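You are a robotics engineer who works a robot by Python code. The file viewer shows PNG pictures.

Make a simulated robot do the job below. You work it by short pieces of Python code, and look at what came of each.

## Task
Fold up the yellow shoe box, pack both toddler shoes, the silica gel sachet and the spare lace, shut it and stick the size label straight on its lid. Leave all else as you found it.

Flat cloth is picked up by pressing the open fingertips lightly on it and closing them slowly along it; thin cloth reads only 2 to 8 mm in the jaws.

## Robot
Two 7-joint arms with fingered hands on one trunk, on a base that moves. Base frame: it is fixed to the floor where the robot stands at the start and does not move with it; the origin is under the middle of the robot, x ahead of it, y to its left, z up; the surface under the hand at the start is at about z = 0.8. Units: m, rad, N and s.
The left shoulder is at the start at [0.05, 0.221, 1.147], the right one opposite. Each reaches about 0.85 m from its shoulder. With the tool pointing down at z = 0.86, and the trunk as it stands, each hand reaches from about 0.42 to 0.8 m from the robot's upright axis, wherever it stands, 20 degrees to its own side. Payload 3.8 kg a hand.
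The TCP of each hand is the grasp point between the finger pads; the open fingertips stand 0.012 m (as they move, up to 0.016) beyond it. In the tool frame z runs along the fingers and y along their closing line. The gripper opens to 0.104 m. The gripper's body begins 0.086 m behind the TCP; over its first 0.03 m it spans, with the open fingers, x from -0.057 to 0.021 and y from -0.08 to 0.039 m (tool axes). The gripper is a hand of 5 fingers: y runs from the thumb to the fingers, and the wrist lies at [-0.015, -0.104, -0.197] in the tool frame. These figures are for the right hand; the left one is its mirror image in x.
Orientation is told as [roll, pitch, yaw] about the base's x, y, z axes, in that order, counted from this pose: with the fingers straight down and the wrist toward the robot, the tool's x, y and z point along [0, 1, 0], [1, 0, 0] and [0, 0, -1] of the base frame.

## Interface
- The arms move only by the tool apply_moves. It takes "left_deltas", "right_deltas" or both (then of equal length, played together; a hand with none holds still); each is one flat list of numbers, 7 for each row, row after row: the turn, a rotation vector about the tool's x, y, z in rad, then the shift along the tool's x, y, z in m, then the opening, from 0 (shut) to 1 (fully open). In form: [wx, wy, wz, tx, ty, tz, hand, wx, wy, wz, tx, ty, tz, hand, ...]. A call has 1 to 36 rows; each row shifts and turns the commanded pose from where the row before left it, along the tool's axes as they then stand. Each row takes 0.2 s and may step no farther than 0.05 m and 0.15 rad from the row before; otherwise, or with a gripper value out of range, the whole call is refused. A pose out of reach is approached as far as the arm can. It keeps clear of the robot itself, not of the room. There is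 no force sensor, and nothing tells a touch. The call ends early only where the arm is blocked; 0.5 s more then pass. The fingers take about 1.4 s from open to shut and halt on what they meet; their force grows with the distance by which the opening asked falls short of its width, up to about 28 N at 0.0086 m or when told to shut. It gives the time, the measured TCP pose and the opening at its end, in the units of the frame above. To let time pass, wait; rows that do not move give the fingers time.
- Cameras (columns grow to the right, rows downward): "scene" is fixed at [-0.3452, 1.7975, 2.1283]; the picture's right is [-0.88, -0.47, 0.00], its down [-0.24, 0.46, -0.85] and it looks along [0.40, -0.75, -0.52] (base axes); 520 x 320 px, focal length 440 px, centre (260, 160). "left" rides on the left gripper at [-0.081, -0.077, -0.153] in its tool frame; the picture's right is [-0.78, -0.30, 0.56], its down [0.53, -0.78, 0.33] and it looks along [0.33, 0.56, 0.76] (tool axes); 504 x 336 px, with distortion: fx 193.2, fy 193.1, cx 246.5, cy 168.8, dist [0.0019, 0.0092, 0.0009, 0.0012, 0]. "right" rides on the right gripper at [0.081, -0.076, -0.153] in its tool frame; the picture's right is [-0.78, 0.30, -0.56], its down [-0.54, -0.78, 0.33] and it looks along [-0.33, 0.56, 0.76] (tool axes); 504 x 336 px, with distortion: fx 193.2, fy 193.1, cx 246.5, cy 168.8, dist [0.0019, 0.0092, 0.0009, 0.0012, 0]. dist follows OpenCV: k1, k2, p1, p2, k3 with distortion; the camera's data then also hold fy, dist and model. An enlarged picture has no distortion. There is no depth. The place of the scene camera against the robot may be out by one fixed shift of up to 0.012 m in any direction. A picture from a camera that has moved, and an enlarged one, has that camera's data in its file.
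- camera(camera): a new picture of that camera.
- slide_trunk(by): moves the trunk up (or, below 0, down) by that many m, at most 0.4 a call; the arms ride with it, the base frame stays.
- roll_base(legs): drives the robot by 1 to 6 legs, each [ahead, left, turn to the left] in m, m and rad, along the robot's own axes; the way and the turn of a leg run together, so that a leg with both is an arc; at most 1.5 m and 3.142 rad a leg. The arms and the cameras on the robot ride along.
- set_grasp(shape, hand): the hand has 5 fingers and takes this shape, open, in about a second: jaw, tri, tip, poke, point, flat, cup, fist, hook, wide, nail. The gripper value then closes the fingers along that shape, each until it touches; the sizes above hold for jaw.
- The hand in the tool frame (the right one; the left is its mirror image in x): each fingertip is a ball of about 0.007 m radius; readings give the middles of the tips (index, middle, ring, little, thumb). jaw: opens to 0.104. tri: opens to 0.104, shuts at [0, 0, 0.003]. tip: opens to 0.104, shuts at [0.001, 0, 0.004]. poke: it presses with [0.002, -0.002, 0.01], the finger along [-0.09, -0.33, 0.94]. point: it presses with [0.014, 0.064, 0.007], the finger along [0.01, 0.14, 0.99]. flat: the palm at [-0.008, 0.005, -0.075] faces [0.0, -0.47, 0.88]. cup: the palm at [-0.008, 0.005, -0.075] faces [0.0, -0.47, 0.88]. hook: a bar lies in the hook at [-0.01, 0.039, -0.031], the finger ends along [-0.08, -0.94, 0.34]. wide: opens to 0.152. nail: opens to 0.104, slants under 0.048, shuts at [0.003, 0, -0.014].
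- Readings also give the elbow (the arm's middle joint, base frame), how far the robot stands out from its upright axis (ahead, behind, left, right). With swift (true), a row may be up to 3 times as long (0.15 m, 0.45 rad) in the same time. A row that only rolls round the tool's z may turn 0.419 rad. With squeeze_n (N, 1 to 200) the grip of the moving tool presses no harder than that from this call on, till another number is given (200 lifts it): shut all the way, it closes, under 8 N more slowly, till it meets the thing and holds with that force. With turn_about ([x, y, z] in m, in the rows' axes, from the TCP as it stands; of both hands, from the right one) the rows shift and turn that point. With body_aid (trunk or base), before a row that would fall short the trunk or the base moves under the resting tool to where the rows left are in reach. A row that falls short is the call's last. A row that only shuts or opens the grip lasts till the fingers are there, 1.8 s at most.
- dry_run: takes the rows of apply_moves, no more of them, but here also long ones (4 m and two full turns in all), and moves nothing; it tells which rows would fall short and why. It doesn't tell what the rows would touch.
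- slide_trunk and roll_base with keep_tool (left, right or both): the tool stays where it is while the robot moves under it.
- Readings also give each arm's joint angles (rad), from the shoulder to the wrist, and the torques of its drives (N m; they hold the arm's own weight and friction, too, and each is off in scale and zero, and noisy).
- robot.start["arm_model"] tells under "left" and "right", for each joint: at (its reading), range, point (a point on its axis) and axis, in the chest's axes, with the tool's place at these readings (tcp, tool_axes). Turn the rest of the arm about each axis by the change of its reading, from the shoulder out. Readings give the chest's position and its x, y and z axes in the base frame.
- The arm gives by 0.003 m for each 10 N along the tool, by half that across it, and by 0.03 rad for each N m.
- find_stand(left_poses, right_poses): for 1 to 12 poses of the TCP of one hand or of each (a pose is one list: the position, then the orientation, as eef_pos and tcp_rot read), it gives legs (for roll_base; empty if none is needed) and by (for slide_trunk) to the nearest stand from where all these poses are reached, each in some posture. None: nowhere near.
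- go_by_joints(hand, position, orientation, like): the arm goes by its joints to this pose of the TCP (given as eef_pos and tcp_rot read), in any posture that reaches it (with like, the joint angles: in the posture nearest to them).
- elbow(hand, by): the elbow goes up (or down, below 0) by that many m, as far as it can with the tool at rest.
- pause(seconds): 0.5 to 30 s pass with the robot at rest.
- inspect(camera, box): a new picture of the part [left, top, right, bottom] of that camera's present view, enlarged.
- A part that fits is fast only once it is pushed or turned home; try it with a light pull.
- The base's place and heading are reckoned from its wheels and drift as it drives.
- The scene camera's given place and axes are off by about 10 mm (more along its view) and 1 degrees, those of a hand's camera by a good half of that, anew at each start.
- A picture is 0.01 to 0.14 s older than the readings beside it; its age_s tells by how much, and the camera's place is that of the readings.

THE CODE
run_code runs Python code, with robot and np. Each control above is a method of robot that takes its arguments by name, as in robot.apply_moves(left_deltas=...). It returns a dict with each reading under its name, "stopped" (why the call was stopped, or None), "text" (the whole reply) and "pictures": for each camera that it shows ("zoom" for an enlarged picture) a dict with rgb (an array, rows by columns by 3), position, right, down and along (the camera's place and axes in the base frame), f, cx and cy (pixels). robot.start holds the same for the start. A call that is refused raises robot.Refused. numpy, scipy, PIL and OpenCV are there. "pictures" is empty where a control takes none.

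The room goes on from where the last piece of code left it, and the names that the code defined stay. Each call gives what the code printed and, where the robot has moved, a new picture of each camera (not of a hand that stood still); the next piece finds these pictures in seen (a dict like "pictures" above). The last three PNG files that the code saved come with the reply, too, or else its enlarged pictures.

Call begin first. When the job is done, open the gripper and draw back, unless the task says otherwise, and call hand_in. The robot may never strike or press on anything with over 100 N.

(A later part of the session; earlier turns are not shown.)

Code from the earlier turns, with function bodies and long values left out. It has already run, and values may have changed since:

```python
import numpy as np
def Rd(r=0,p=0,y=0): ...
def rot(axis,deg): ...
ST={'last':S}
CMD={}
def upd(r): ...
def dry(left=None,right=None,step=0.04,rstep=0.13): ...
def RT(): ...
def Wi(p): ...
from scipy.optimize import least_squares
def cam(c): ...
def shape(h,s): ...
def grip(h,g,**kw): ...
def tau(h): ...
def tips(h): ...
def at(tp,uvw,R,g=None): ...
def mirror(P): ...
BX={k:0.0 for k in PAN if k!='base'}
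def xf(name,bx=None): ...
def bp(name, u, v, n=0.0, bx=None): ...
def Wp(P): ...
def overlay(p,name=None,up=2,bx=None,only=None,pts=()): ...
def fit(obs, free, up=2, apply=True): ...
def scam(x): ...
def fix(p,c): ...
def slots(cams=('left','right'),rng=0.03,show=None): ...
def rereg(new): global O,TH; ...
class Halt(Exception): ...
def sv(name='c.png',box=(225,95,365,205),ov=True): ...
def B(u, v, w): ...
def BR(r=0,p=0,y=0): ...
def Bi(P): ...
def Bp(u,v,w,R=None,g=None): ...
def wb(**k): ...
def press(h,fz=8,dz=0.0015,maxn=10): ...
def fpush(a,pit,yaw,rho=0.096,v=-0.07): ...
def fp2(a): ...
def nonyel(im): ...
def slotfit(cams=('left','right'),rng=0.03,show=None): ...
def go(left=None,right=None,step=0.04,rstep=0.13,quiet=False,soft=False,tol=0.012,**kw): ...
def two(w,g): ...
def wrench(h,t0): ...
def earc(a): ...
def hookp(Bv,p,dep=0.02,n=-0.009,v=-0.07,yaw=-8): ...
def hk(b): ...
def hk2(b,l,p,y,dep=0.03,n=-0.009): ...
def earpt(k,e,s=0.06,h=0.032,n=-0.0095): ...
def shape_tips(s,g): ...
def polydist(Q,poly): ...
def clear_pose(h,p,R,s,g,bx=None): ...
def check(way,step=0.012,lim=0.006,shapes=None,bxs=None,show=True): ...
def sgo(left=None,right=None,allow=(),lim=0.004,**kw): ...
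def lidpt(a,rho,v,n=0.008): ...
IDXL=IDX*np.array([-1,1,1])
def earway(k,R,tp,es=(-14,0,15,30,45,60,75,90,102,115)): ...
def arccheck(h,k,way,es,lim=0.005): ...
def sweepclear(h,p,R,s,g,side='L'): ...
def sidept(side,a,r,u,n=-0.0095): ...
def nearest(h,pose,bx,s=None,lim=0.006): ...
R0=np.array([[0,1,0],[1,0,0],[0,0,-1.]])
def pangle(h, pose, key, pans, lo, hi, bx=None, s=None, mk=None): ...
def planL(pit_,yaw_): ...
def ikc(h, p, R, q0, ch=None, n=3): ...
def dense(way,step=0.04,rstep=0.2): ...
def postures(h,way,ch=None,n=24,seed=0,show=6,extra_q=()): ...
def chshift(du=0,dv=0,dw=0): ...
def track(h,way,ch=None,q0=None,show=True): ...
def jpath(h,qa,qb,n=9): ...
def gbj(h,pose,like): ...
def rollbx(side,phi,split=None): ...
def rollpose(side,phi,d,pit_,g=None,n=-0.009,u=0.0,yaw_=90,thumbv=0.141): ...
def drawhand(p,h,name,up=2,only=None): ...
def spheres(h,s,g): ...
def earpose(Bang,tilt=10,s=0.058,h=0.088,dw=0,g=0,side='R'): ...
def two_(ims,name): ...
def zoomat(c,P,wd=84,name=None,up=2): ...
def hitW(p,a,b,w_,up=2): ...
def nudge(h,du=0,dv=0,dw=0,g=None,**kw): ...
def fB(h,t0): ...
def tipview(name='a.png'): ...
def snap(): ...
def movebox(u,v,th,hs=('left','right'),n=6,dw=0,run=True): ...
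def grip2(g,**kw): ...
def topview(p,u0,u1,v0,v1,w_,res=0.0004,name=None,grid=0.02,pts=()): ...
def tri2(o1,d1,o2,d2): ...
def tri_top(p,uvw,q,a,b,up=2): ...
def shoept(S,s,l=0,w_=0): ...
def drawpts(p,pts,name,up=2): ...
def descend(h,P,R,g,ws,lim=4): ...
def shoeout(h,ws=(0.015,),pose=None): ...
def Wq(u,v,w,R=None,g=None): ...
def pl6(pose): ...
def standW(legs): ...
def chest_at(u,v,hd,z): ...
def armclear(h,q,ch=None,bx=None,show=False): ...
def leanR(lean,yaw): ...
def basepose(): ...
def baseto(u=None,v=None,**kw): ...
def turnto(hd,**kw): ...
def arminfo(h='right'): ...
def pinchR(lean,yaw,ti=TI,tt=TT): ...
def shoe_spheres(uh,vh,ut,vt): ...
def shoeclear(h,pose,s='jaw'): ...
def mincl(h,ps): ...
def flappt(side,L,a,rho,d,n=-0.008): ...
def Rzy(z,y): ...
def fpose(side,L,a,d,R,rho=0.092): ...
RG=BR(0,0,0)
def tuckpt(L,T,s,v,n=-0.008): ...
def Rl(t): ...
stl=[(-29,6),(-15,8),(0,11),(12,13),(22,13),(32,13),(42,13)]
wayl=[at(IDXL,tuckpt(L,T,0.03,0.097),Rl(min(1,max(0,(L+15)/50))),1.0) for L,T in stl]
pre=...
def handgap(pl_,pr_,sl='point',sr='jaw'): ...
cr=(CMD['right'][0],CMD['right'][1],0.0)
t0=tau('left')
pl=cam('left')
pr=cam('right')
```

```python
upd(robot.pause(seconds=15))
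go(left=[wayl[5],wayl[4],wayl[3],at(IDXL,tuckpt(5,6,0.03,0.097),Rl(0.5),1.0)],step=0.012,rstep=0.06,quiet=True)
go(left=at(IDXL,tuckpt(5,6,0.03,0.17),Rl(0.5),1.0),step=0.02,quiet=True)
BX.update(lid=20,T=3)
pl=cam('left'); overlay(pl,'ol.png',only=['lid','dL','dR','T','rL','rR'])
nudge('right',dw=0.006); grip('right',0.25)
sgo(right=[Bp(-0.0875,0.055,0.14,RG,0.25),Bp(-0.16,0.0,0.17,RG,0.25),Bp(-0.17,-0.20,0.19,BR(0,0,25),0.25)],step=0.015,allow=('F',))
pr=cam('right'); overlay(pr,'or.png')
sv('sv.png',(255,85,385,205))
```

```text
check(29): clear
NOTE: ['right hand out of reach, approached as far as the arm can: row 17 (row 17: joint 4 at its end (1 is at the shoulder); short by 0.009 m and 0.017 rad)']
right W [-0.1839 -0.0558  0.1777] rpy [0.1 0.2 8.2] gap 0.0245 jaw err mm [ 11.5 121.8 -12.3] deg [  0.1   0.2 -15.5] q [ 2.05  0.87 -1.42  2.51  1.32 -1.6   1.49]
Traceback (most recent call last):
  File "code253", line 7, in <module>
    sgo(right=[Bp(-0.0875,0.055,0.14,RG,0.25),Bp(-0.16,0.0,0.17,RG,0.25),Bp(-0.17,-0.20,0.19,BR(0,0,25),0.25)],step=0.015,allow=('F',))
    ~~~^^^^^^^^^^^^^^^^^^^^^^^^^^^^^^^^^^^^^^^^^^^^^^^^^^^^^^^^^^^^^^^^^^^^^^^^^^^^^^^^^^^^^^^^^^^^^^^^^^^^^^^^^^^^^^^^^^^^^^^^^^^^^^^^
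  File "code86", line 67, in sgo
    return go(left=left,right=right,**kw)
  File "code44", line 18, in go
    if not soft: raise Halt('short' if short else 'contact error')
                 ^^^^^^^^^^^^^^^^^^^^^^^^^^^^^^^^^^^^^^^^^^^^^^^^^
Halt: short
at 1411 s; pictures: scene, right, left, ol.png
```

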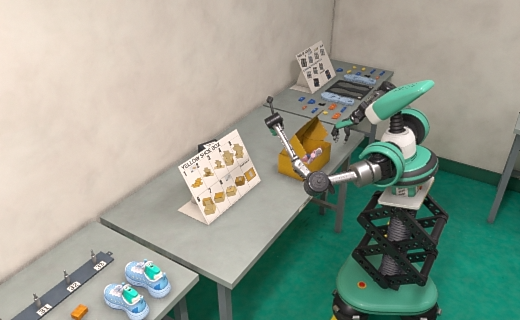

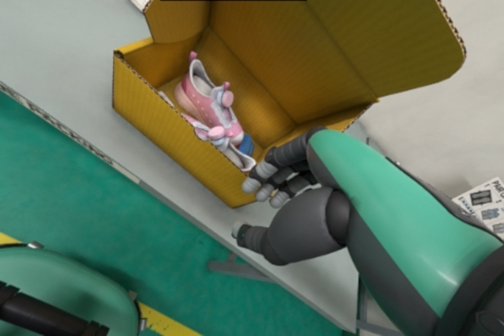

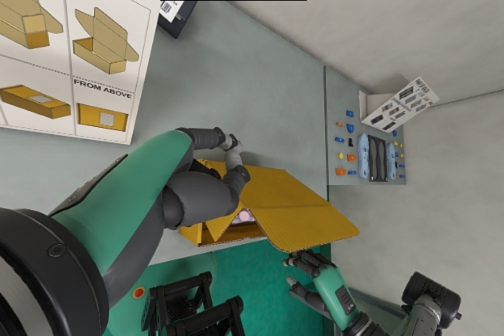

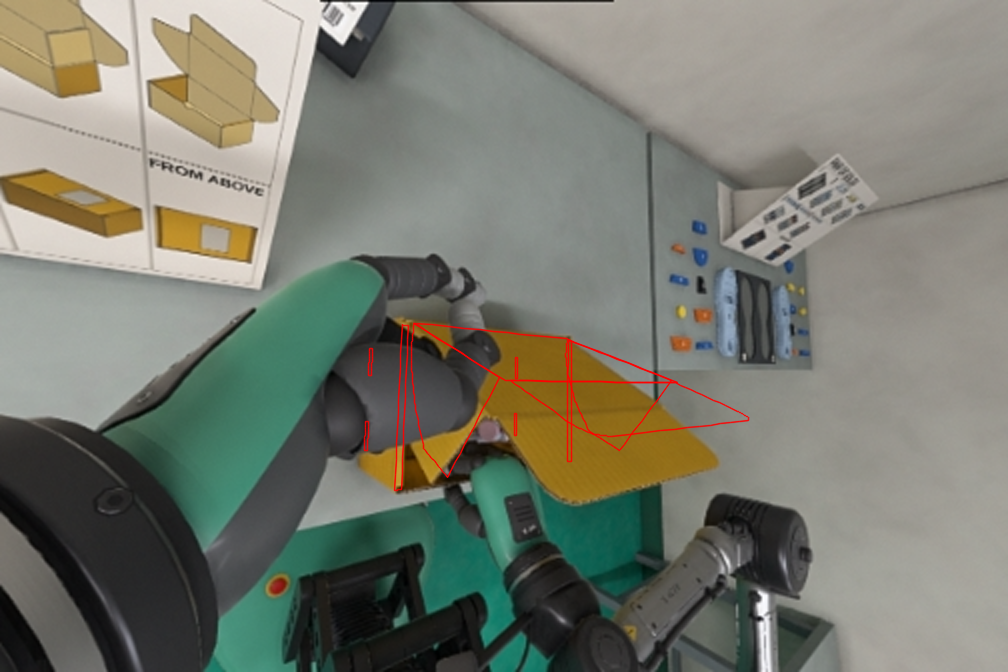

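```python
BX.update(lid=34,T=3)
sgo(left=Bp(-0.02,0.30,0.27,BR(0,0,-65),1.0))
shape('left','jaw')
turnto(-25,keep_tool='left')
sgo(right=Bp(-0.16,-0.24,0.16,BR(0,-10,15),0.6))
pl=cam('left'); pr=cam('right'); overlay(pl,'ol.png'); overlay(pr,'or.png'); sv('sv.png',(255,85,385,205))
```

```text
check(24): clear
left W [-0.0336  0.3196  0.2686] rpy [  0.3   0.2 -66.5] gap 0.0 point err mm [ 0.6  0.8 -1.4] deg [ 0.3 -0.2 -0.2] q [ 1.5   0.99 -0.58  1.49  1.77 -1.8  -0.63]
chest W [-0.5257 -0.0024  0.2904] pitch 12.5 base W [-0.551  0.012] hd -24.7 [-0.167, 0.289] [0.431, 0.367, 0.635, 0.48]
check(8): clear
right W [-0.1866 -0.2163  0.1581] rpy [  0.  -10.   13.8] gap 0.0623 jaw err mm [-0.1  1.5 -1.9] deg [-0.   0.   0.1] q [ 1.86  1.06 -1.45  2.42  1.17 -1.05  0.82]
at 1422 s; pictures: scene, right, left, ol.png, or.png, sv.png
```

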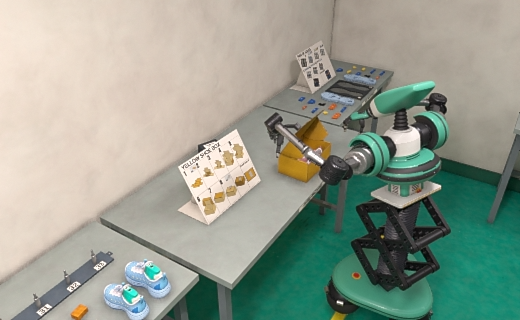

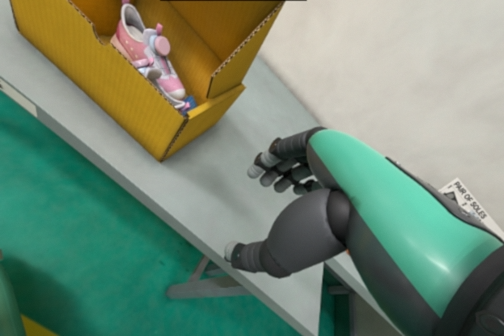

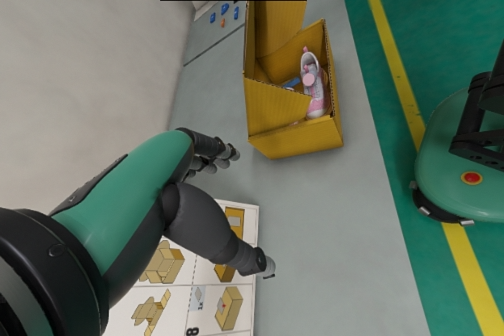

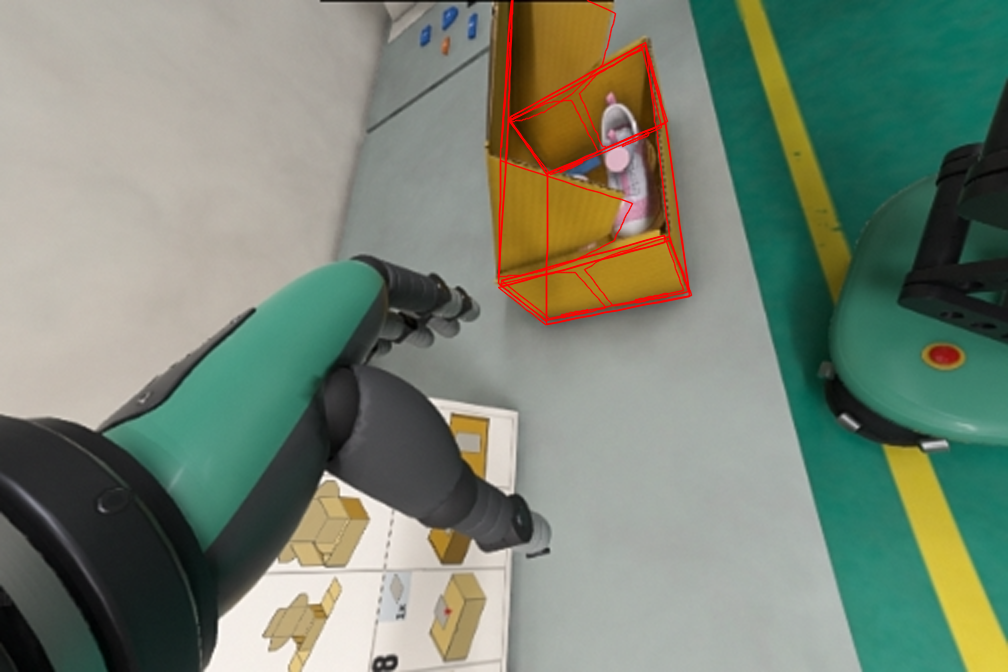

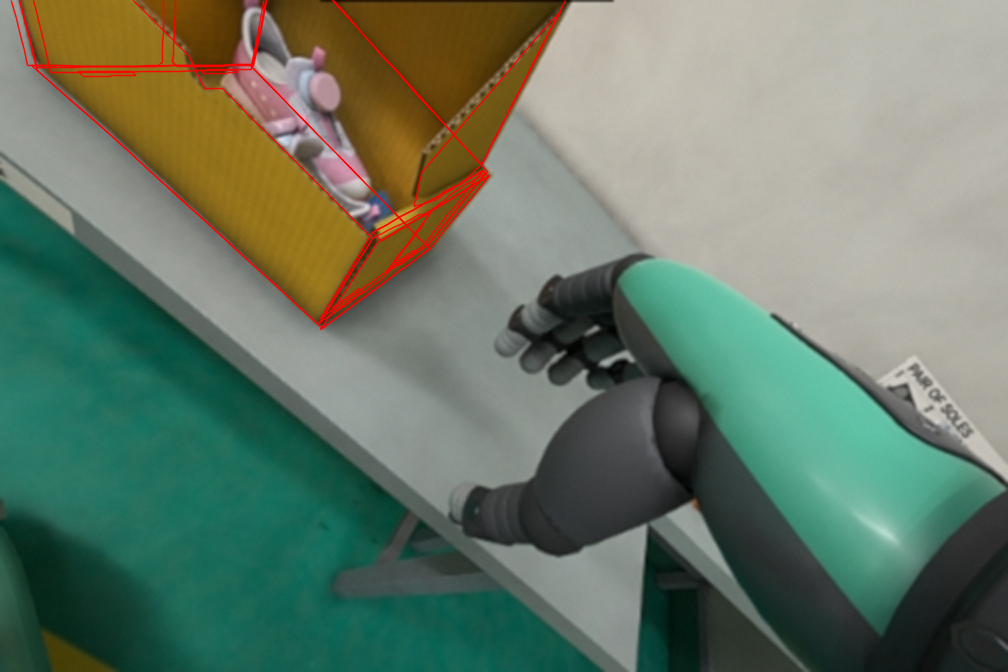

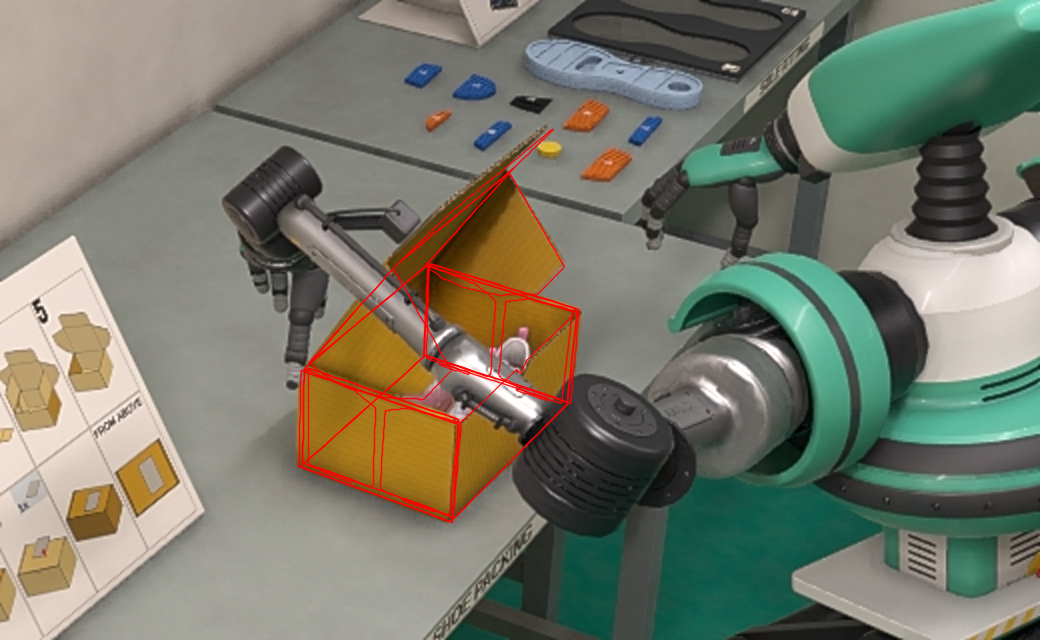

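```python
BX.update(lid=31,T=1,v=0.0172)
# backstop: left jaw, index and thumb tips on the back wall
gL=0.7; LI=np.array([-0.006,0.0425,0.004]); LT=np.array([0,-0.0435,0.003])
def backR(lean=15):
    def f(x):
        R=BR(0,0,0)@R0.T@rot([0,1,0],lean)@rot([0,0,1],-90+x[0])@R0 if False else RT()@rot([0,0,1],BX['th'])@rot([0,1,0],lean)@Rd(0,0,-90+x[0])
        return R
    s=least_squares(lambda x:[((RT()@rot([0,0,1],BX['th'])).T@f(x)@(LI-LT))[0]*100],[0]); return f(s.x)
RB=backR(15); LM=(LI+LT)/2
ub=Bi(bp('B',0.2015-0.02,0,-0.008))[0]; print('back contact u',ub, 'hinge',Bi(bp('B',0.2015,0,0)),'front top',Bi(bp('F',-0.2,0.05,0)))
pb=at(LM,B(ub,0,0.094),RB,gL)
for L in (31,58,90): print(L,nearest('left',pb,wb(lid=L),'jaw',lim=0.012))
prel=[Bp(0.10,0.20,0.24,RB,gL),at(LM,B(ub+0.02,0,0.19),RB,gL),at(LM,B(ub+0.012,0,0.094),RB,gL)]
track('left',[(CMD['left'][0],CMD['left'][1],1.0)]+prel+[pb]); check(dict(left=prel),lim=0.012)
THP=np.array([0,-0.060,0.002])
def tpose(phi,T,pit,s=0.055,v=0.0,n=-0.008,yaw=0): return at(THP,tuckpt(90-phi,T,s,v,n),BR(0,pit,yaw),1.0)
plan_=[(59,1,-15),(45,5,-17),(30,7,-20),(15,7,-22),(1,7,-25),(1,25,-27),(1.5,45,-30),(3,60,-33),(5,72,-36),(12,82,-37),(22,91,-38),(32,100,-39),(32,111,-41),(27,110,-43),(22,110,-45)]
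wayr=[tpose(*x) for x in plan_]
for x,ps in zip(plan_,wayr): print(x,Bi(Wi(ps[0]+ps[1]@THP)).round(3),nearest('right',ps,wb(lid=90-x[0],T=x[1]),'jaw',lim=0.01),handgap(pb,ps,'jaw','jaw'))
qs=track('right',wayr); print(qs[::4].round(2))
```

```text
back contact u 0.09483307952460808 hinge [8.70079149e-02 1.70539568e-20 1.16495602e-01] front top [-0.08798957  0.05        0.11498264]
31 [('idx', 'B', -1), ('thumb', 'B', -2), ('idx', 'lid', 5), ('thumb', 'lid', 2)]
58 [('idx', 'B', -1), ('thumb', 'B', -2), ('idx', 'lid', 5), ('thumb', 'lid', 2)]
90 [('idx', 'B', -1), ('thumb', 'B', -2), ('idx', 'lid', 5), ('thumb', 'lid', 2)]
err 0.000 margins [1.06 0.54 1.25 0.81 0.54 0.07 2.06] at [5 0 8 0 0 4 4] of 15 end [ 1.59  0.96 -1.24  1.24  2.03 -1.42 -0.75]
check(41): l idx-B 11@40; l thumb-B 10@40
(59, 1, -15) [-0.021 -0.     0.314] [('thumb', 'T', -1)] 0.072
(45, 5, -17) [-0.069 -0.     0.28 ] [('thumb', 'T', -2)] 0.047
(30, 7, -20) [-0.107  0.     0.232] [('thumb', 'T', -2)] 0.053
(15, 7, -22) [-0.131 -0.     0.178] [('thumb', 'T', -2)] 0.083
(1, 7, -25) [-0.139  0.     0.124] [('thumb', 'T', -2)] 0.114
(1, 25, -27) [-0.137 -0.     0.106] [('thumb', 'T', -2)] 0.115
(1.5, 45, -30) [-0.129 -0.     0.091] [('thumb', 'T', -3)] 0.11
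(3, 60, -33) [-0.12   0.     0.085] [('thumb', 'T', -3)] 0.105
(5, 72, -36) [-0.112 -0.     0.086] [('thumb', 'T', -3)] 0.099
(12, 82, -37) [-0.106 -0.     0.105] [('thumb', 'F', 8), ('thumb', 'T', -3)] 0.095
(22, 91, -38) [-0.098 -0.     0.134] [('thumb', 'T', -3)] 0.082
(32, 100, -39) [-0.085 -0.     0.16 ] [('thumb', 'T', -3)] 0.061
(32, 111, -41) [-0.076 -0.     0.156] [('thumb', 'T', -3)] 0.059
(27, 110, -43) [-0.079 -0.     0.142] [('thumb', 'T', -3)] 0.067
(22, 110, -45) [-0.081  0.     0.127] [('thumb', 'F', 9), ('thumb', 'T', -3)] 0.076
err 0.000 margins [0.74 0.23 0.78 0.46 1.71 0.44 1.19] at [ 0  0 12  9  0 18 10] of 19 end [ 1.74  0.01 -1.68  2.    0.05 -1.57  1.65]
[[ 2.22 -0.17 -1.38  1.22  1.15 -1.35  1.06]
 [ 2.18  0.01 -1.48  1.81  0.98 -1.42  1.48]
 [ 2.03  0.01 -1.69  2.04  0.65 -1.49  1.77]
 [ 1.85 -0.01 -1.78  2.03  0.26 -1.56  1.8 ]
 [ 1.84  0.01 -1.61  1.97  0.24 -1.53  1.62]]
at 1422 s; pictures: none, as the robot has not moved
```

```python
prel=[Bp(0.09,0.23,0.19,BR(-10,0,-85),gL),at(LM,B(ub+0.03,0.12,0.13),RB,gL),at(LM,B(ub+0.025,-0.01,0.11),RB,gL),at(LM,B(ub+0.010,-0.01,0.094),RB,gL)]
qs=track('left',[(CMD['left'][0],CMD['left'][1],1.0)]+prel); print(min(armclear('left',q)[:2] for q in qs))
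sgo(left=prel,step=0.025); arminfo('left')
t0=tau('left')
for du in (0.004,0.001,-0.001,-0.0025):
    go(left=at(LM,B(ub+du,-0.01,0.094),RB,gL),quiet=True); print(du,fB('left',t0),[Bi(x).round(4) for x in tips('left')[[0,4]]])
pl=cam('left'); overlay(pl,'ol.png',only=['B','lid','dL','T','sL'])
pr=cam('right'); overlay(pr,'or.png',only=['F','sR','lid','dR','T'])
```

```text
err 0.000 margins [1.41 0.54 1.49 0.81 0.54 0.16 2.  ] at [12  0 12  0  0  4  4] of 14 end [ 1.5   0.87 -1.07  1.17  1.91 -1.49 -0.75]
(0.02561696141985268, 'lid')
check(37): clear
left W [0.0865 0.0034 0.0969] rpy [-15.1   1.1 -87.1] gap 0.0715 jaw err mm [-0.9 -1.   0.3] deg [0.  0.1 0.2] q [ 1.32  0.78 -0.73  1.17  1.69 -1.61 -0.71]
left arm clear 0.015 to lid; elbow [-0.128  0.268  0.203] [-0.131  0.268  0.204] q [ 1.32  0.78 -0.73  1.17  1.69 -1.61 -0.71]
0.004 [0.2 0.  0.3] [array([ 0.1004, -0.0533,  0.093 ]), array([0.1004, 0.0328, 0.094 ])]
0.001 [-0.8  0.4  1.4] [array([ 0.0962, -0.0542,  0.0931]), array([0.0961, 0.032 , 0.0941])]
-0.001 [ 0.1 -0.   0.6] [array([ 0.095 , -0.054 ,  0.0926]), array([0.0949, 0.0321, 0.0936])]
-0.0025 [ 0.7 -0.2  1.2] [array([ 0.0932, -0.0537,  0.0939]), array([0.0939, 0.0331, 0.0958])]
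at 1431 s; pictures: scene, left, ol.png, or.png
```

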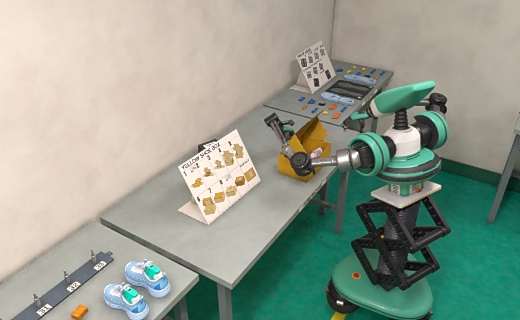

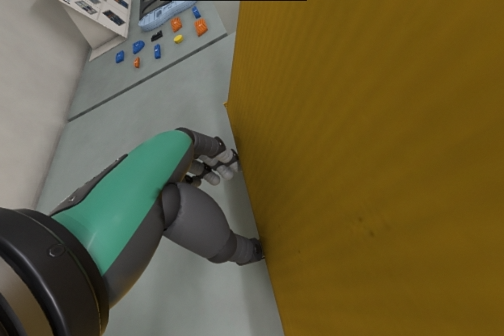

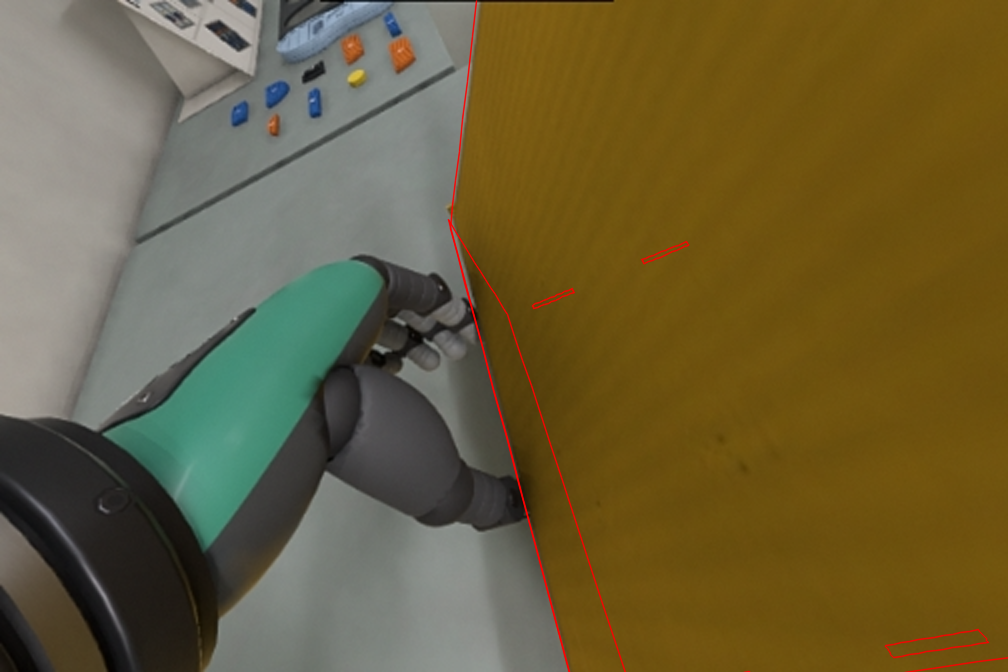

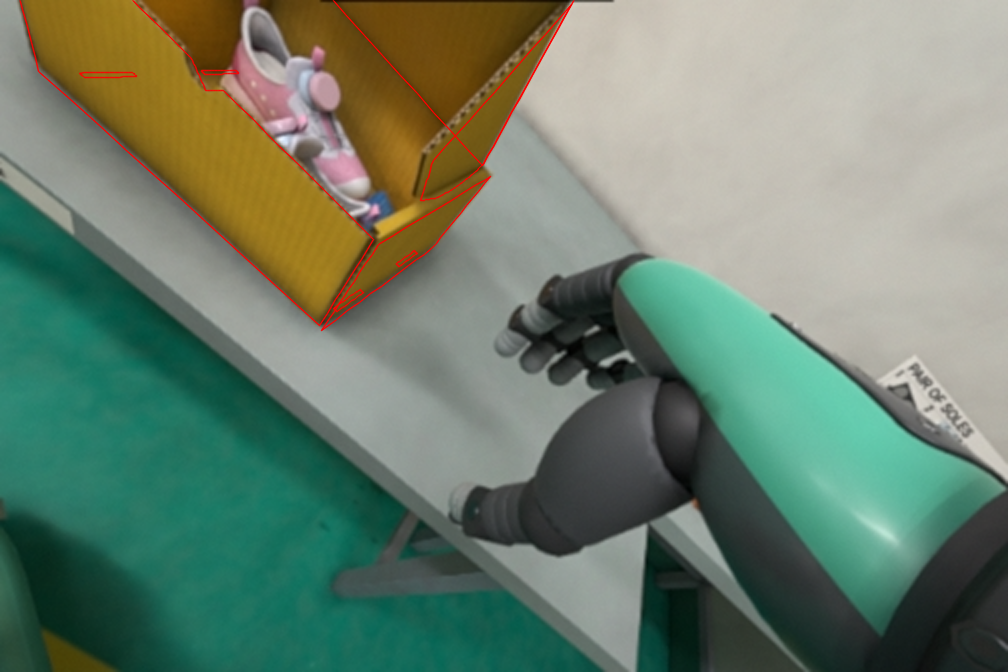

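```python
def tpose(phi,T,pit,s=0.055,v=-0.02,n=-0.009,yaw=0): return at(THP,tuckpt(90-phi,T,s,v,n),BR(0,pit,yaw),1.0)
prer=[Bp(-0.10,-0.24,0.30,BR(0,-15,10),1.0),at(THP,B(-0.02,-0.2,0.365),BR(0,-15,5),1.0),at(THP,B(-0.02,-0.02,0.365),BR(0,-15,0),1.0),tpose(59,1,-15,n=-0.016)]
track('right',[(CMD['right'][0],CMD['right'][1],1.0)]+prer); dry(right=prer)
sgo(right=prer,step=0.03)
go(right=[tpose(59,1,-15),tpose(52,2,-16),tpose(45,3,-17),tpose(37,3,-19),tpose(30,3,-20)],step=0.015)
BX.update(lid=60,T=3)
pl=cam('left'); overlay(pl,'ol.png',only=['B','lid','dL','T','sL'])
pr=cam('right'); overlay(pr,'or.png',only=['F','sR','sL','lid','dR','T'])
sv('sv.png',(255,85,385,205))
```

```text
err 0.000 margins [0.68 0.24 1.14 0.09 1.51 0.63 1.97] at [14 14  0  0  4 14 16] of 17 end [ 2.23 -0.12 -1.39  1.23  1.18 -1.32  1.03]
every row is in reach
right fingertips at the last pose, as now bent (base frame): [[0.495, -0.101, 1.141], [0.494, -0.118, 1.141], [0.491, -0.134, 1.145], [0.489, -0.149, 1.157], [0.42, -0.1, 1.122]]
check(46): clear
right W [ 0.0215 -0.0024  0.3336] rpy [ -0.1 -14.8  -1.2] gap 0.0979 jaw err mm [ 0.2  1.3 -2.5] deg [-0.1  0.2  0.1] q [ 2.36 -0.12 -1.55  1.23  1.36 -1.21  1.07]
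right W [-0.0698 -0.0006  0.2582] rpy [  0.  -19.8  -1.3] gap 0.094 jaw err mm [ 0.5  1.1 -0.6] deg [ 0.   0.2 -0. ] q [ 2.39  0.08 -1.64  1.84  1.13 -1.24  1.56]
at 1439 s; pictures: scene, right, ol.png, or.png, sv.png
```

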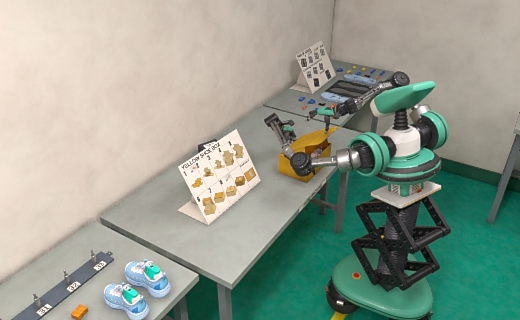

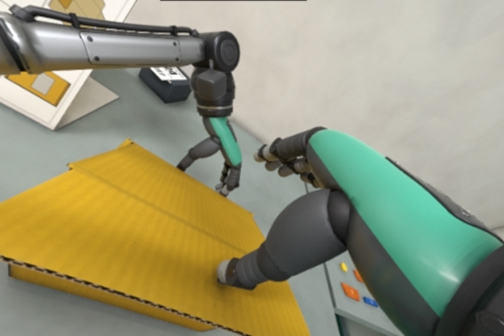

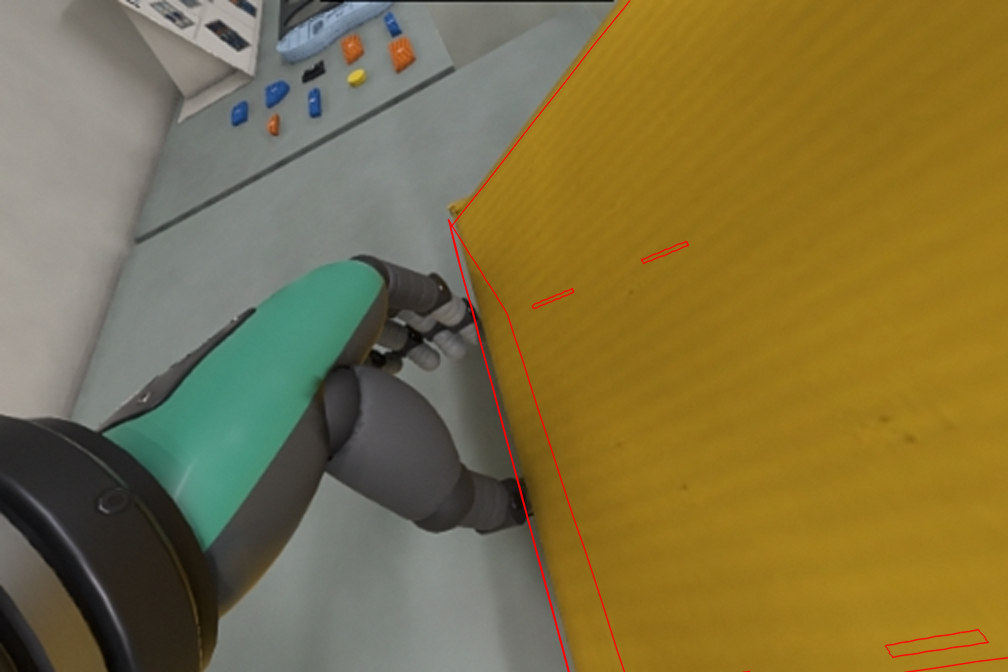

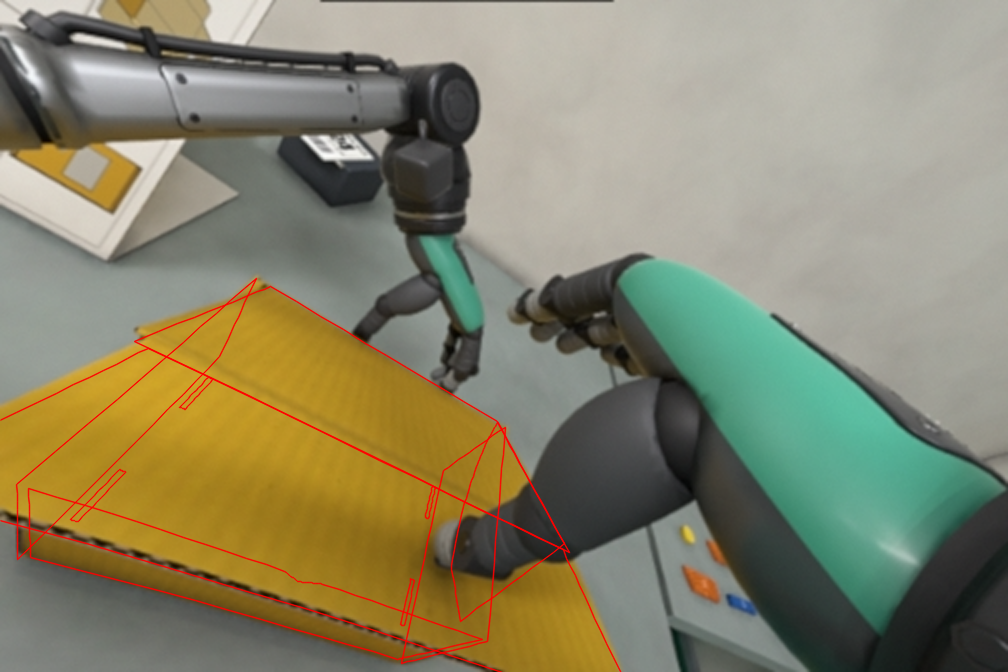

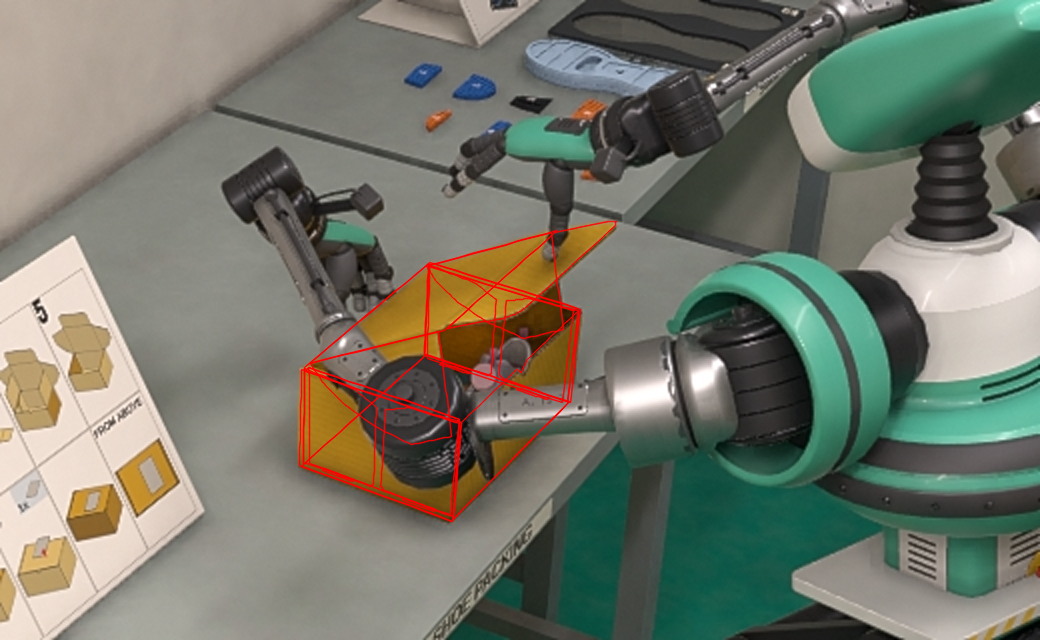

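```python
print(ST['last']['right_fingertips'])
BX['u']-=0.0012
t0=tau('right'); pics=[]
def thumbB(): return Bi(tips('right')[4]).round(4)
go(right=[tpose(22,5,-21),tpose(14,5,-22),tpose(6,5,-24),tpose(1.5,8,-25)],step=0.015,quiet=True); print('closed',fB('right',t0),thumbB(),ST['last']['right_fingertips'][4])
pics.append(cam('left')['rgb'])
go(right=[tpose(1,22,-27),tpose(1.2,35,-28),tpose(1.5,45,-30)],step=0.01,quiet=True); print('45',fB('right',t0),thumbB(),ST['last']['right_fingertips'][4])
BX.update(lid=88.5,T=45)
pl=cam('left'); overlay(pl,'ol.png',only=['B','lid','dL','T','sL'])
pr=cam('right'); overlay(pr,'or.png',only=['F','sR','sL','lid','T'])
sv('sv.png',(255,85,385,205))
```

```text
[[0.0061, 0.0593, 0.0027], [-0.0117, 0.0591, 0.0043], [-0.0272, 0.0591, 0.0003], [-0.0429, 0.0563, -0.0182], [0.0002, -0.0558, 0.0004]]
closed [ 1.2  1.1 -0.7] [-0.1347 -0.018   0.1276] [0.0012, -0.0544, 0.0022]
45 [3.2 2.5 1.5] [-0.1269 -0.0193  0.0972] [0.0, -0.0547, 0.002]
at 1447 s; pictures: scene, right, ol.png, or.png, sv.png
```

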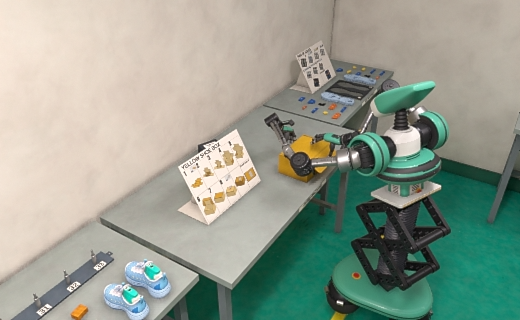

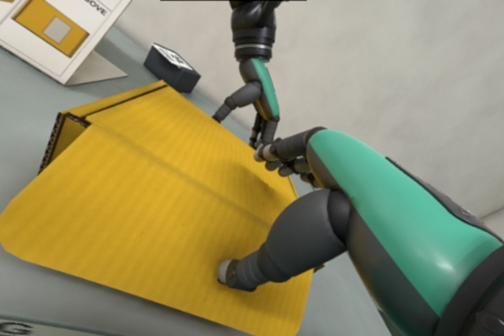

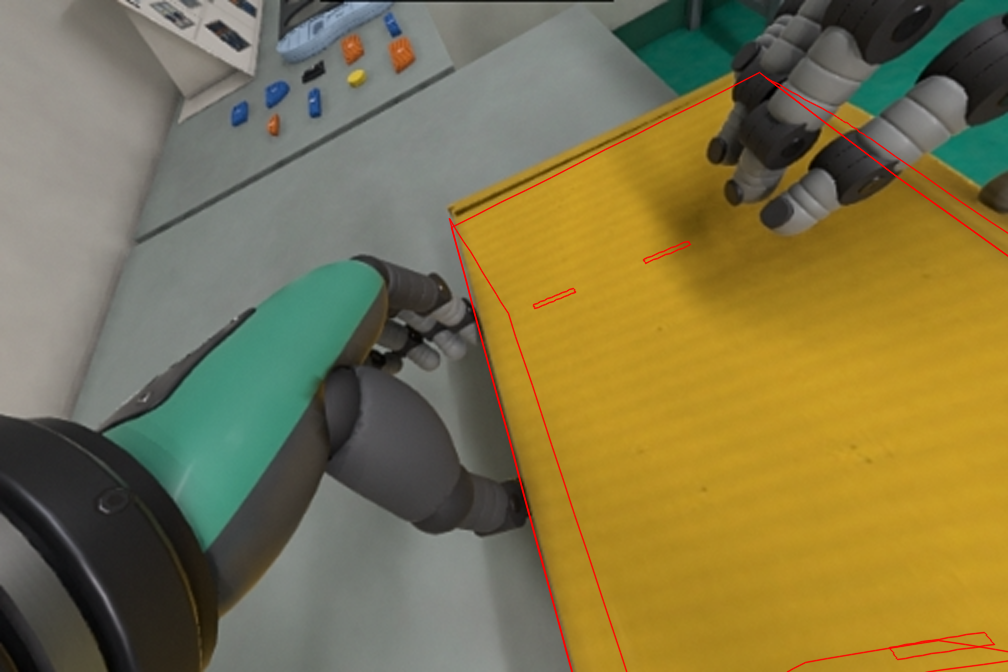

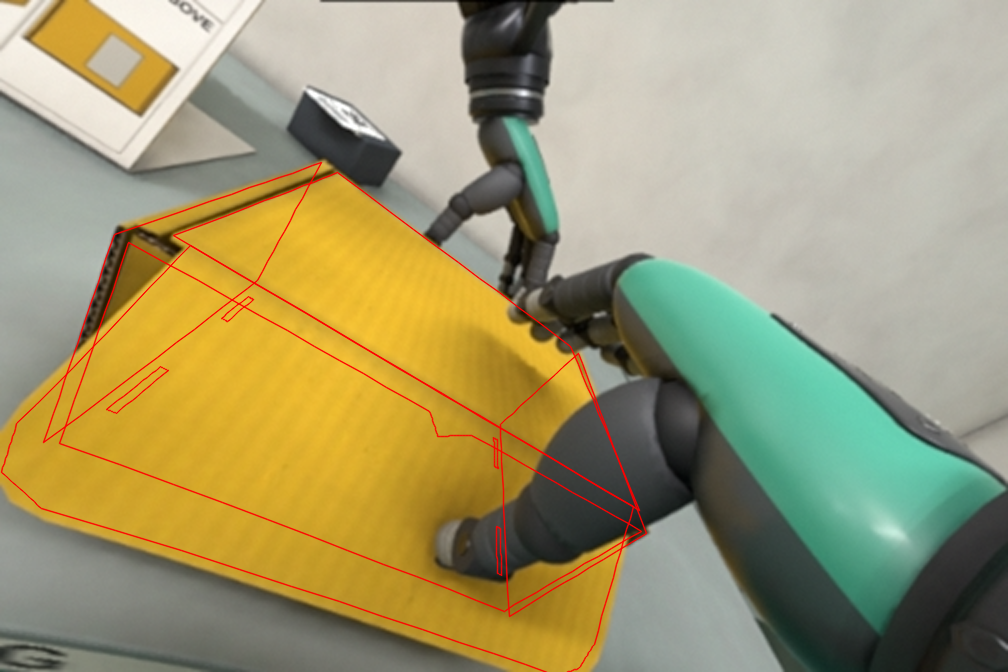

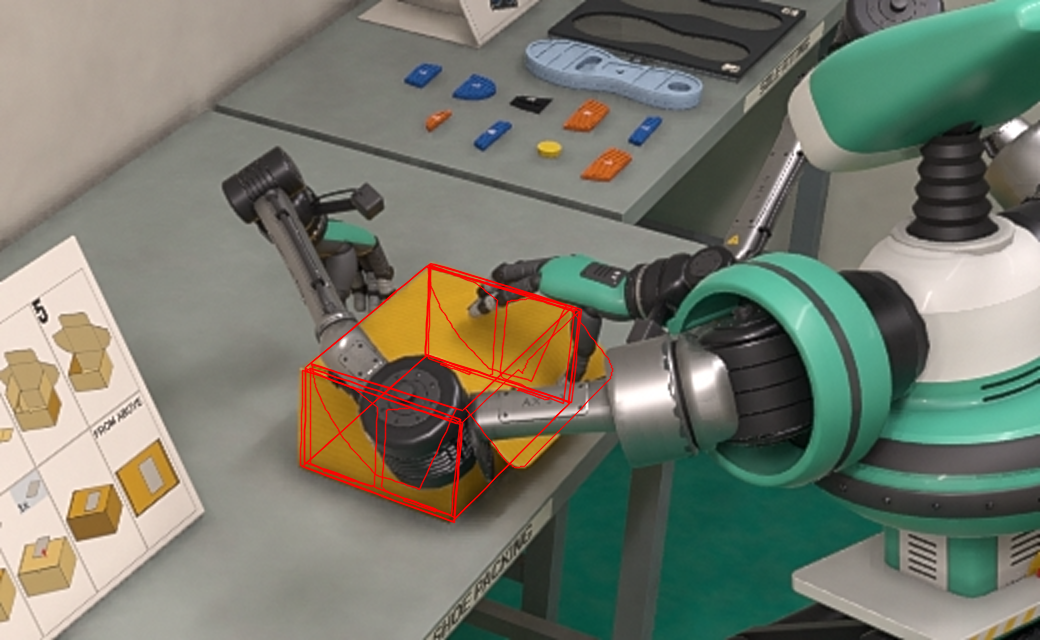

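```python
THP=np.array([0,-0.055,0.002])
t0=tau('right')
go(right=[tpose(2,52,-31),tpose(3,62,-33),tpose(5,73,-36)],step=0.008,quiet=True); print('72',fB('right',t0),thumbB(),ST['last']['right_fingertips'][4])
go(right=[tpose(12,83,-37),tpose(22,92,-38),tpose(33,102,-39)],step=0.01,quiet=True); print('lift',fB('right',t0),thumbB(),ST['last']['right_fingertips'][4])
BX.update(lid=57,T=102)
pl=cam('left'); overlay(pl,'ol.png',only=['B','lid','dL','T','sL'])
pr=cam('right'); overlay(pr,'or.png',only=['F','sR','sL','lid','T'])
sv('sv.png',(255,85,385,205))
```

```text
72 [-3.1 -1.4 -0.8] [-0.1181 -0.0172  0.0868] [0.0012, -0.0574, 0.0015]
lift [ 3.1 -0.6 -5.8] [-0.0862 -0.0194  0.1569] [-0.0004, -0.0593, 0.0028]
at 1453 s; pictures: scene, right, ol.png, or.png, sv.png
```

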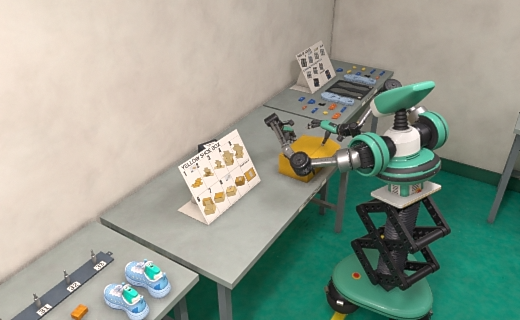

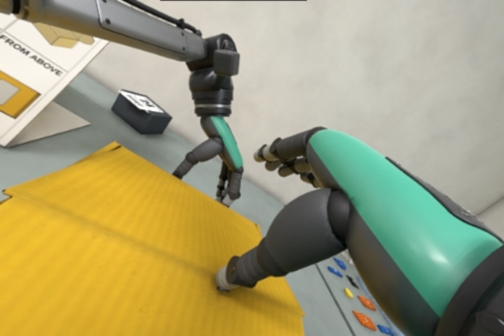

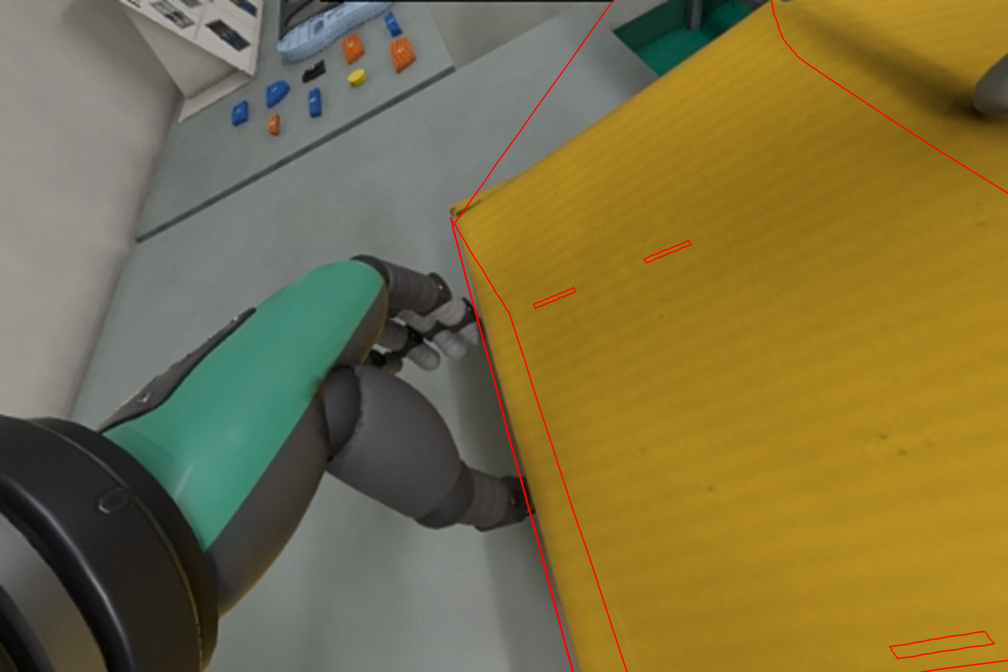

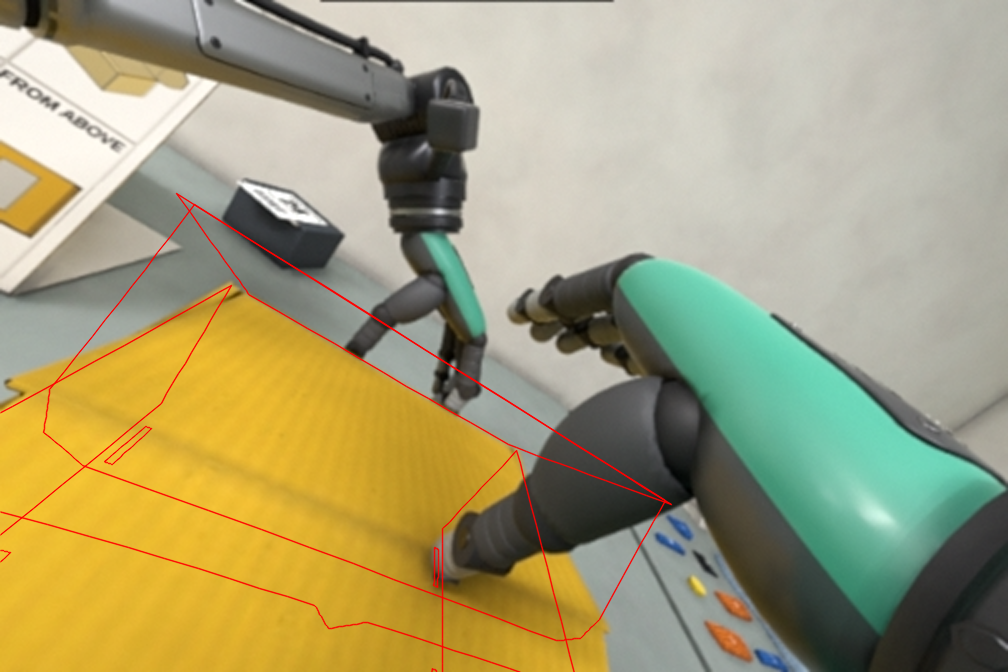

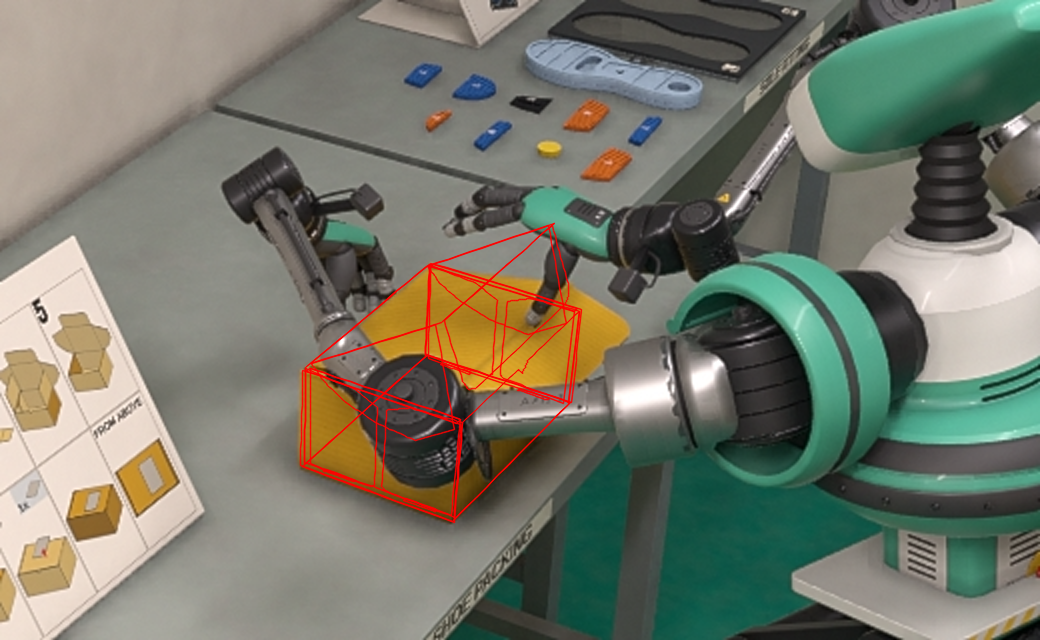

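```python
BX.update(lid=75,T=30)
go(right=[at(THP,B(-0.10,-0.02,0.21),BR(0,-35,0),1.0)],step=0.02,quiet=True)
sgo(right=Bp(-0.10,-0.28,0.24,BR(0,-10,35),1.0))
sgo(left=[at(LM,B(ub+0.025,-0.01,0.10),RB,gL),at(LM,B(ub+0.03,0.12,0.14),RB,gL),Bp(0.06,0.23,0.20,BR(-10,0,-85),gL),Bp(-0.07,0.28,0.20,BR(-10,0,-55),gL)],allow=('B','lid'),step=0.025)
pl=cam('left'); overlay(pl,'ol.png',only=['F','B','lid','dL','T','sL'])
pr=cam('right'); overlay(pr,'or.png',only=['F','sR','dR','lid','T'])
sv('sv.png',(255,85,385,205))
```

```text
check(22): clear
right W [-0.1293 -0.2589  0.2408] rpy [  0.3 -10.1  33.6] gap 0.0985 jaw err mm [-0.8  1.6  0.8] deg [ 0.3  0.1 -0. ] q [ 2.24  0.98 -1.69  1.96  1.93 -0.89 -0.04]
check(39): clear
left W [-0.0856  0.298   0.1985] rpy [-10.1  -0.3 -56. ] gap 0.0733 jaw err mm [ 0.2 -0.7 -1.5] deg [-0.4 -0.1  0.3] q [ 1.28  2.3  -1.03  1.98  2.52 -1.22 -0.81]
at 1460 s; pictures: scene, right, left, ol.png, or.png, sv.png
```

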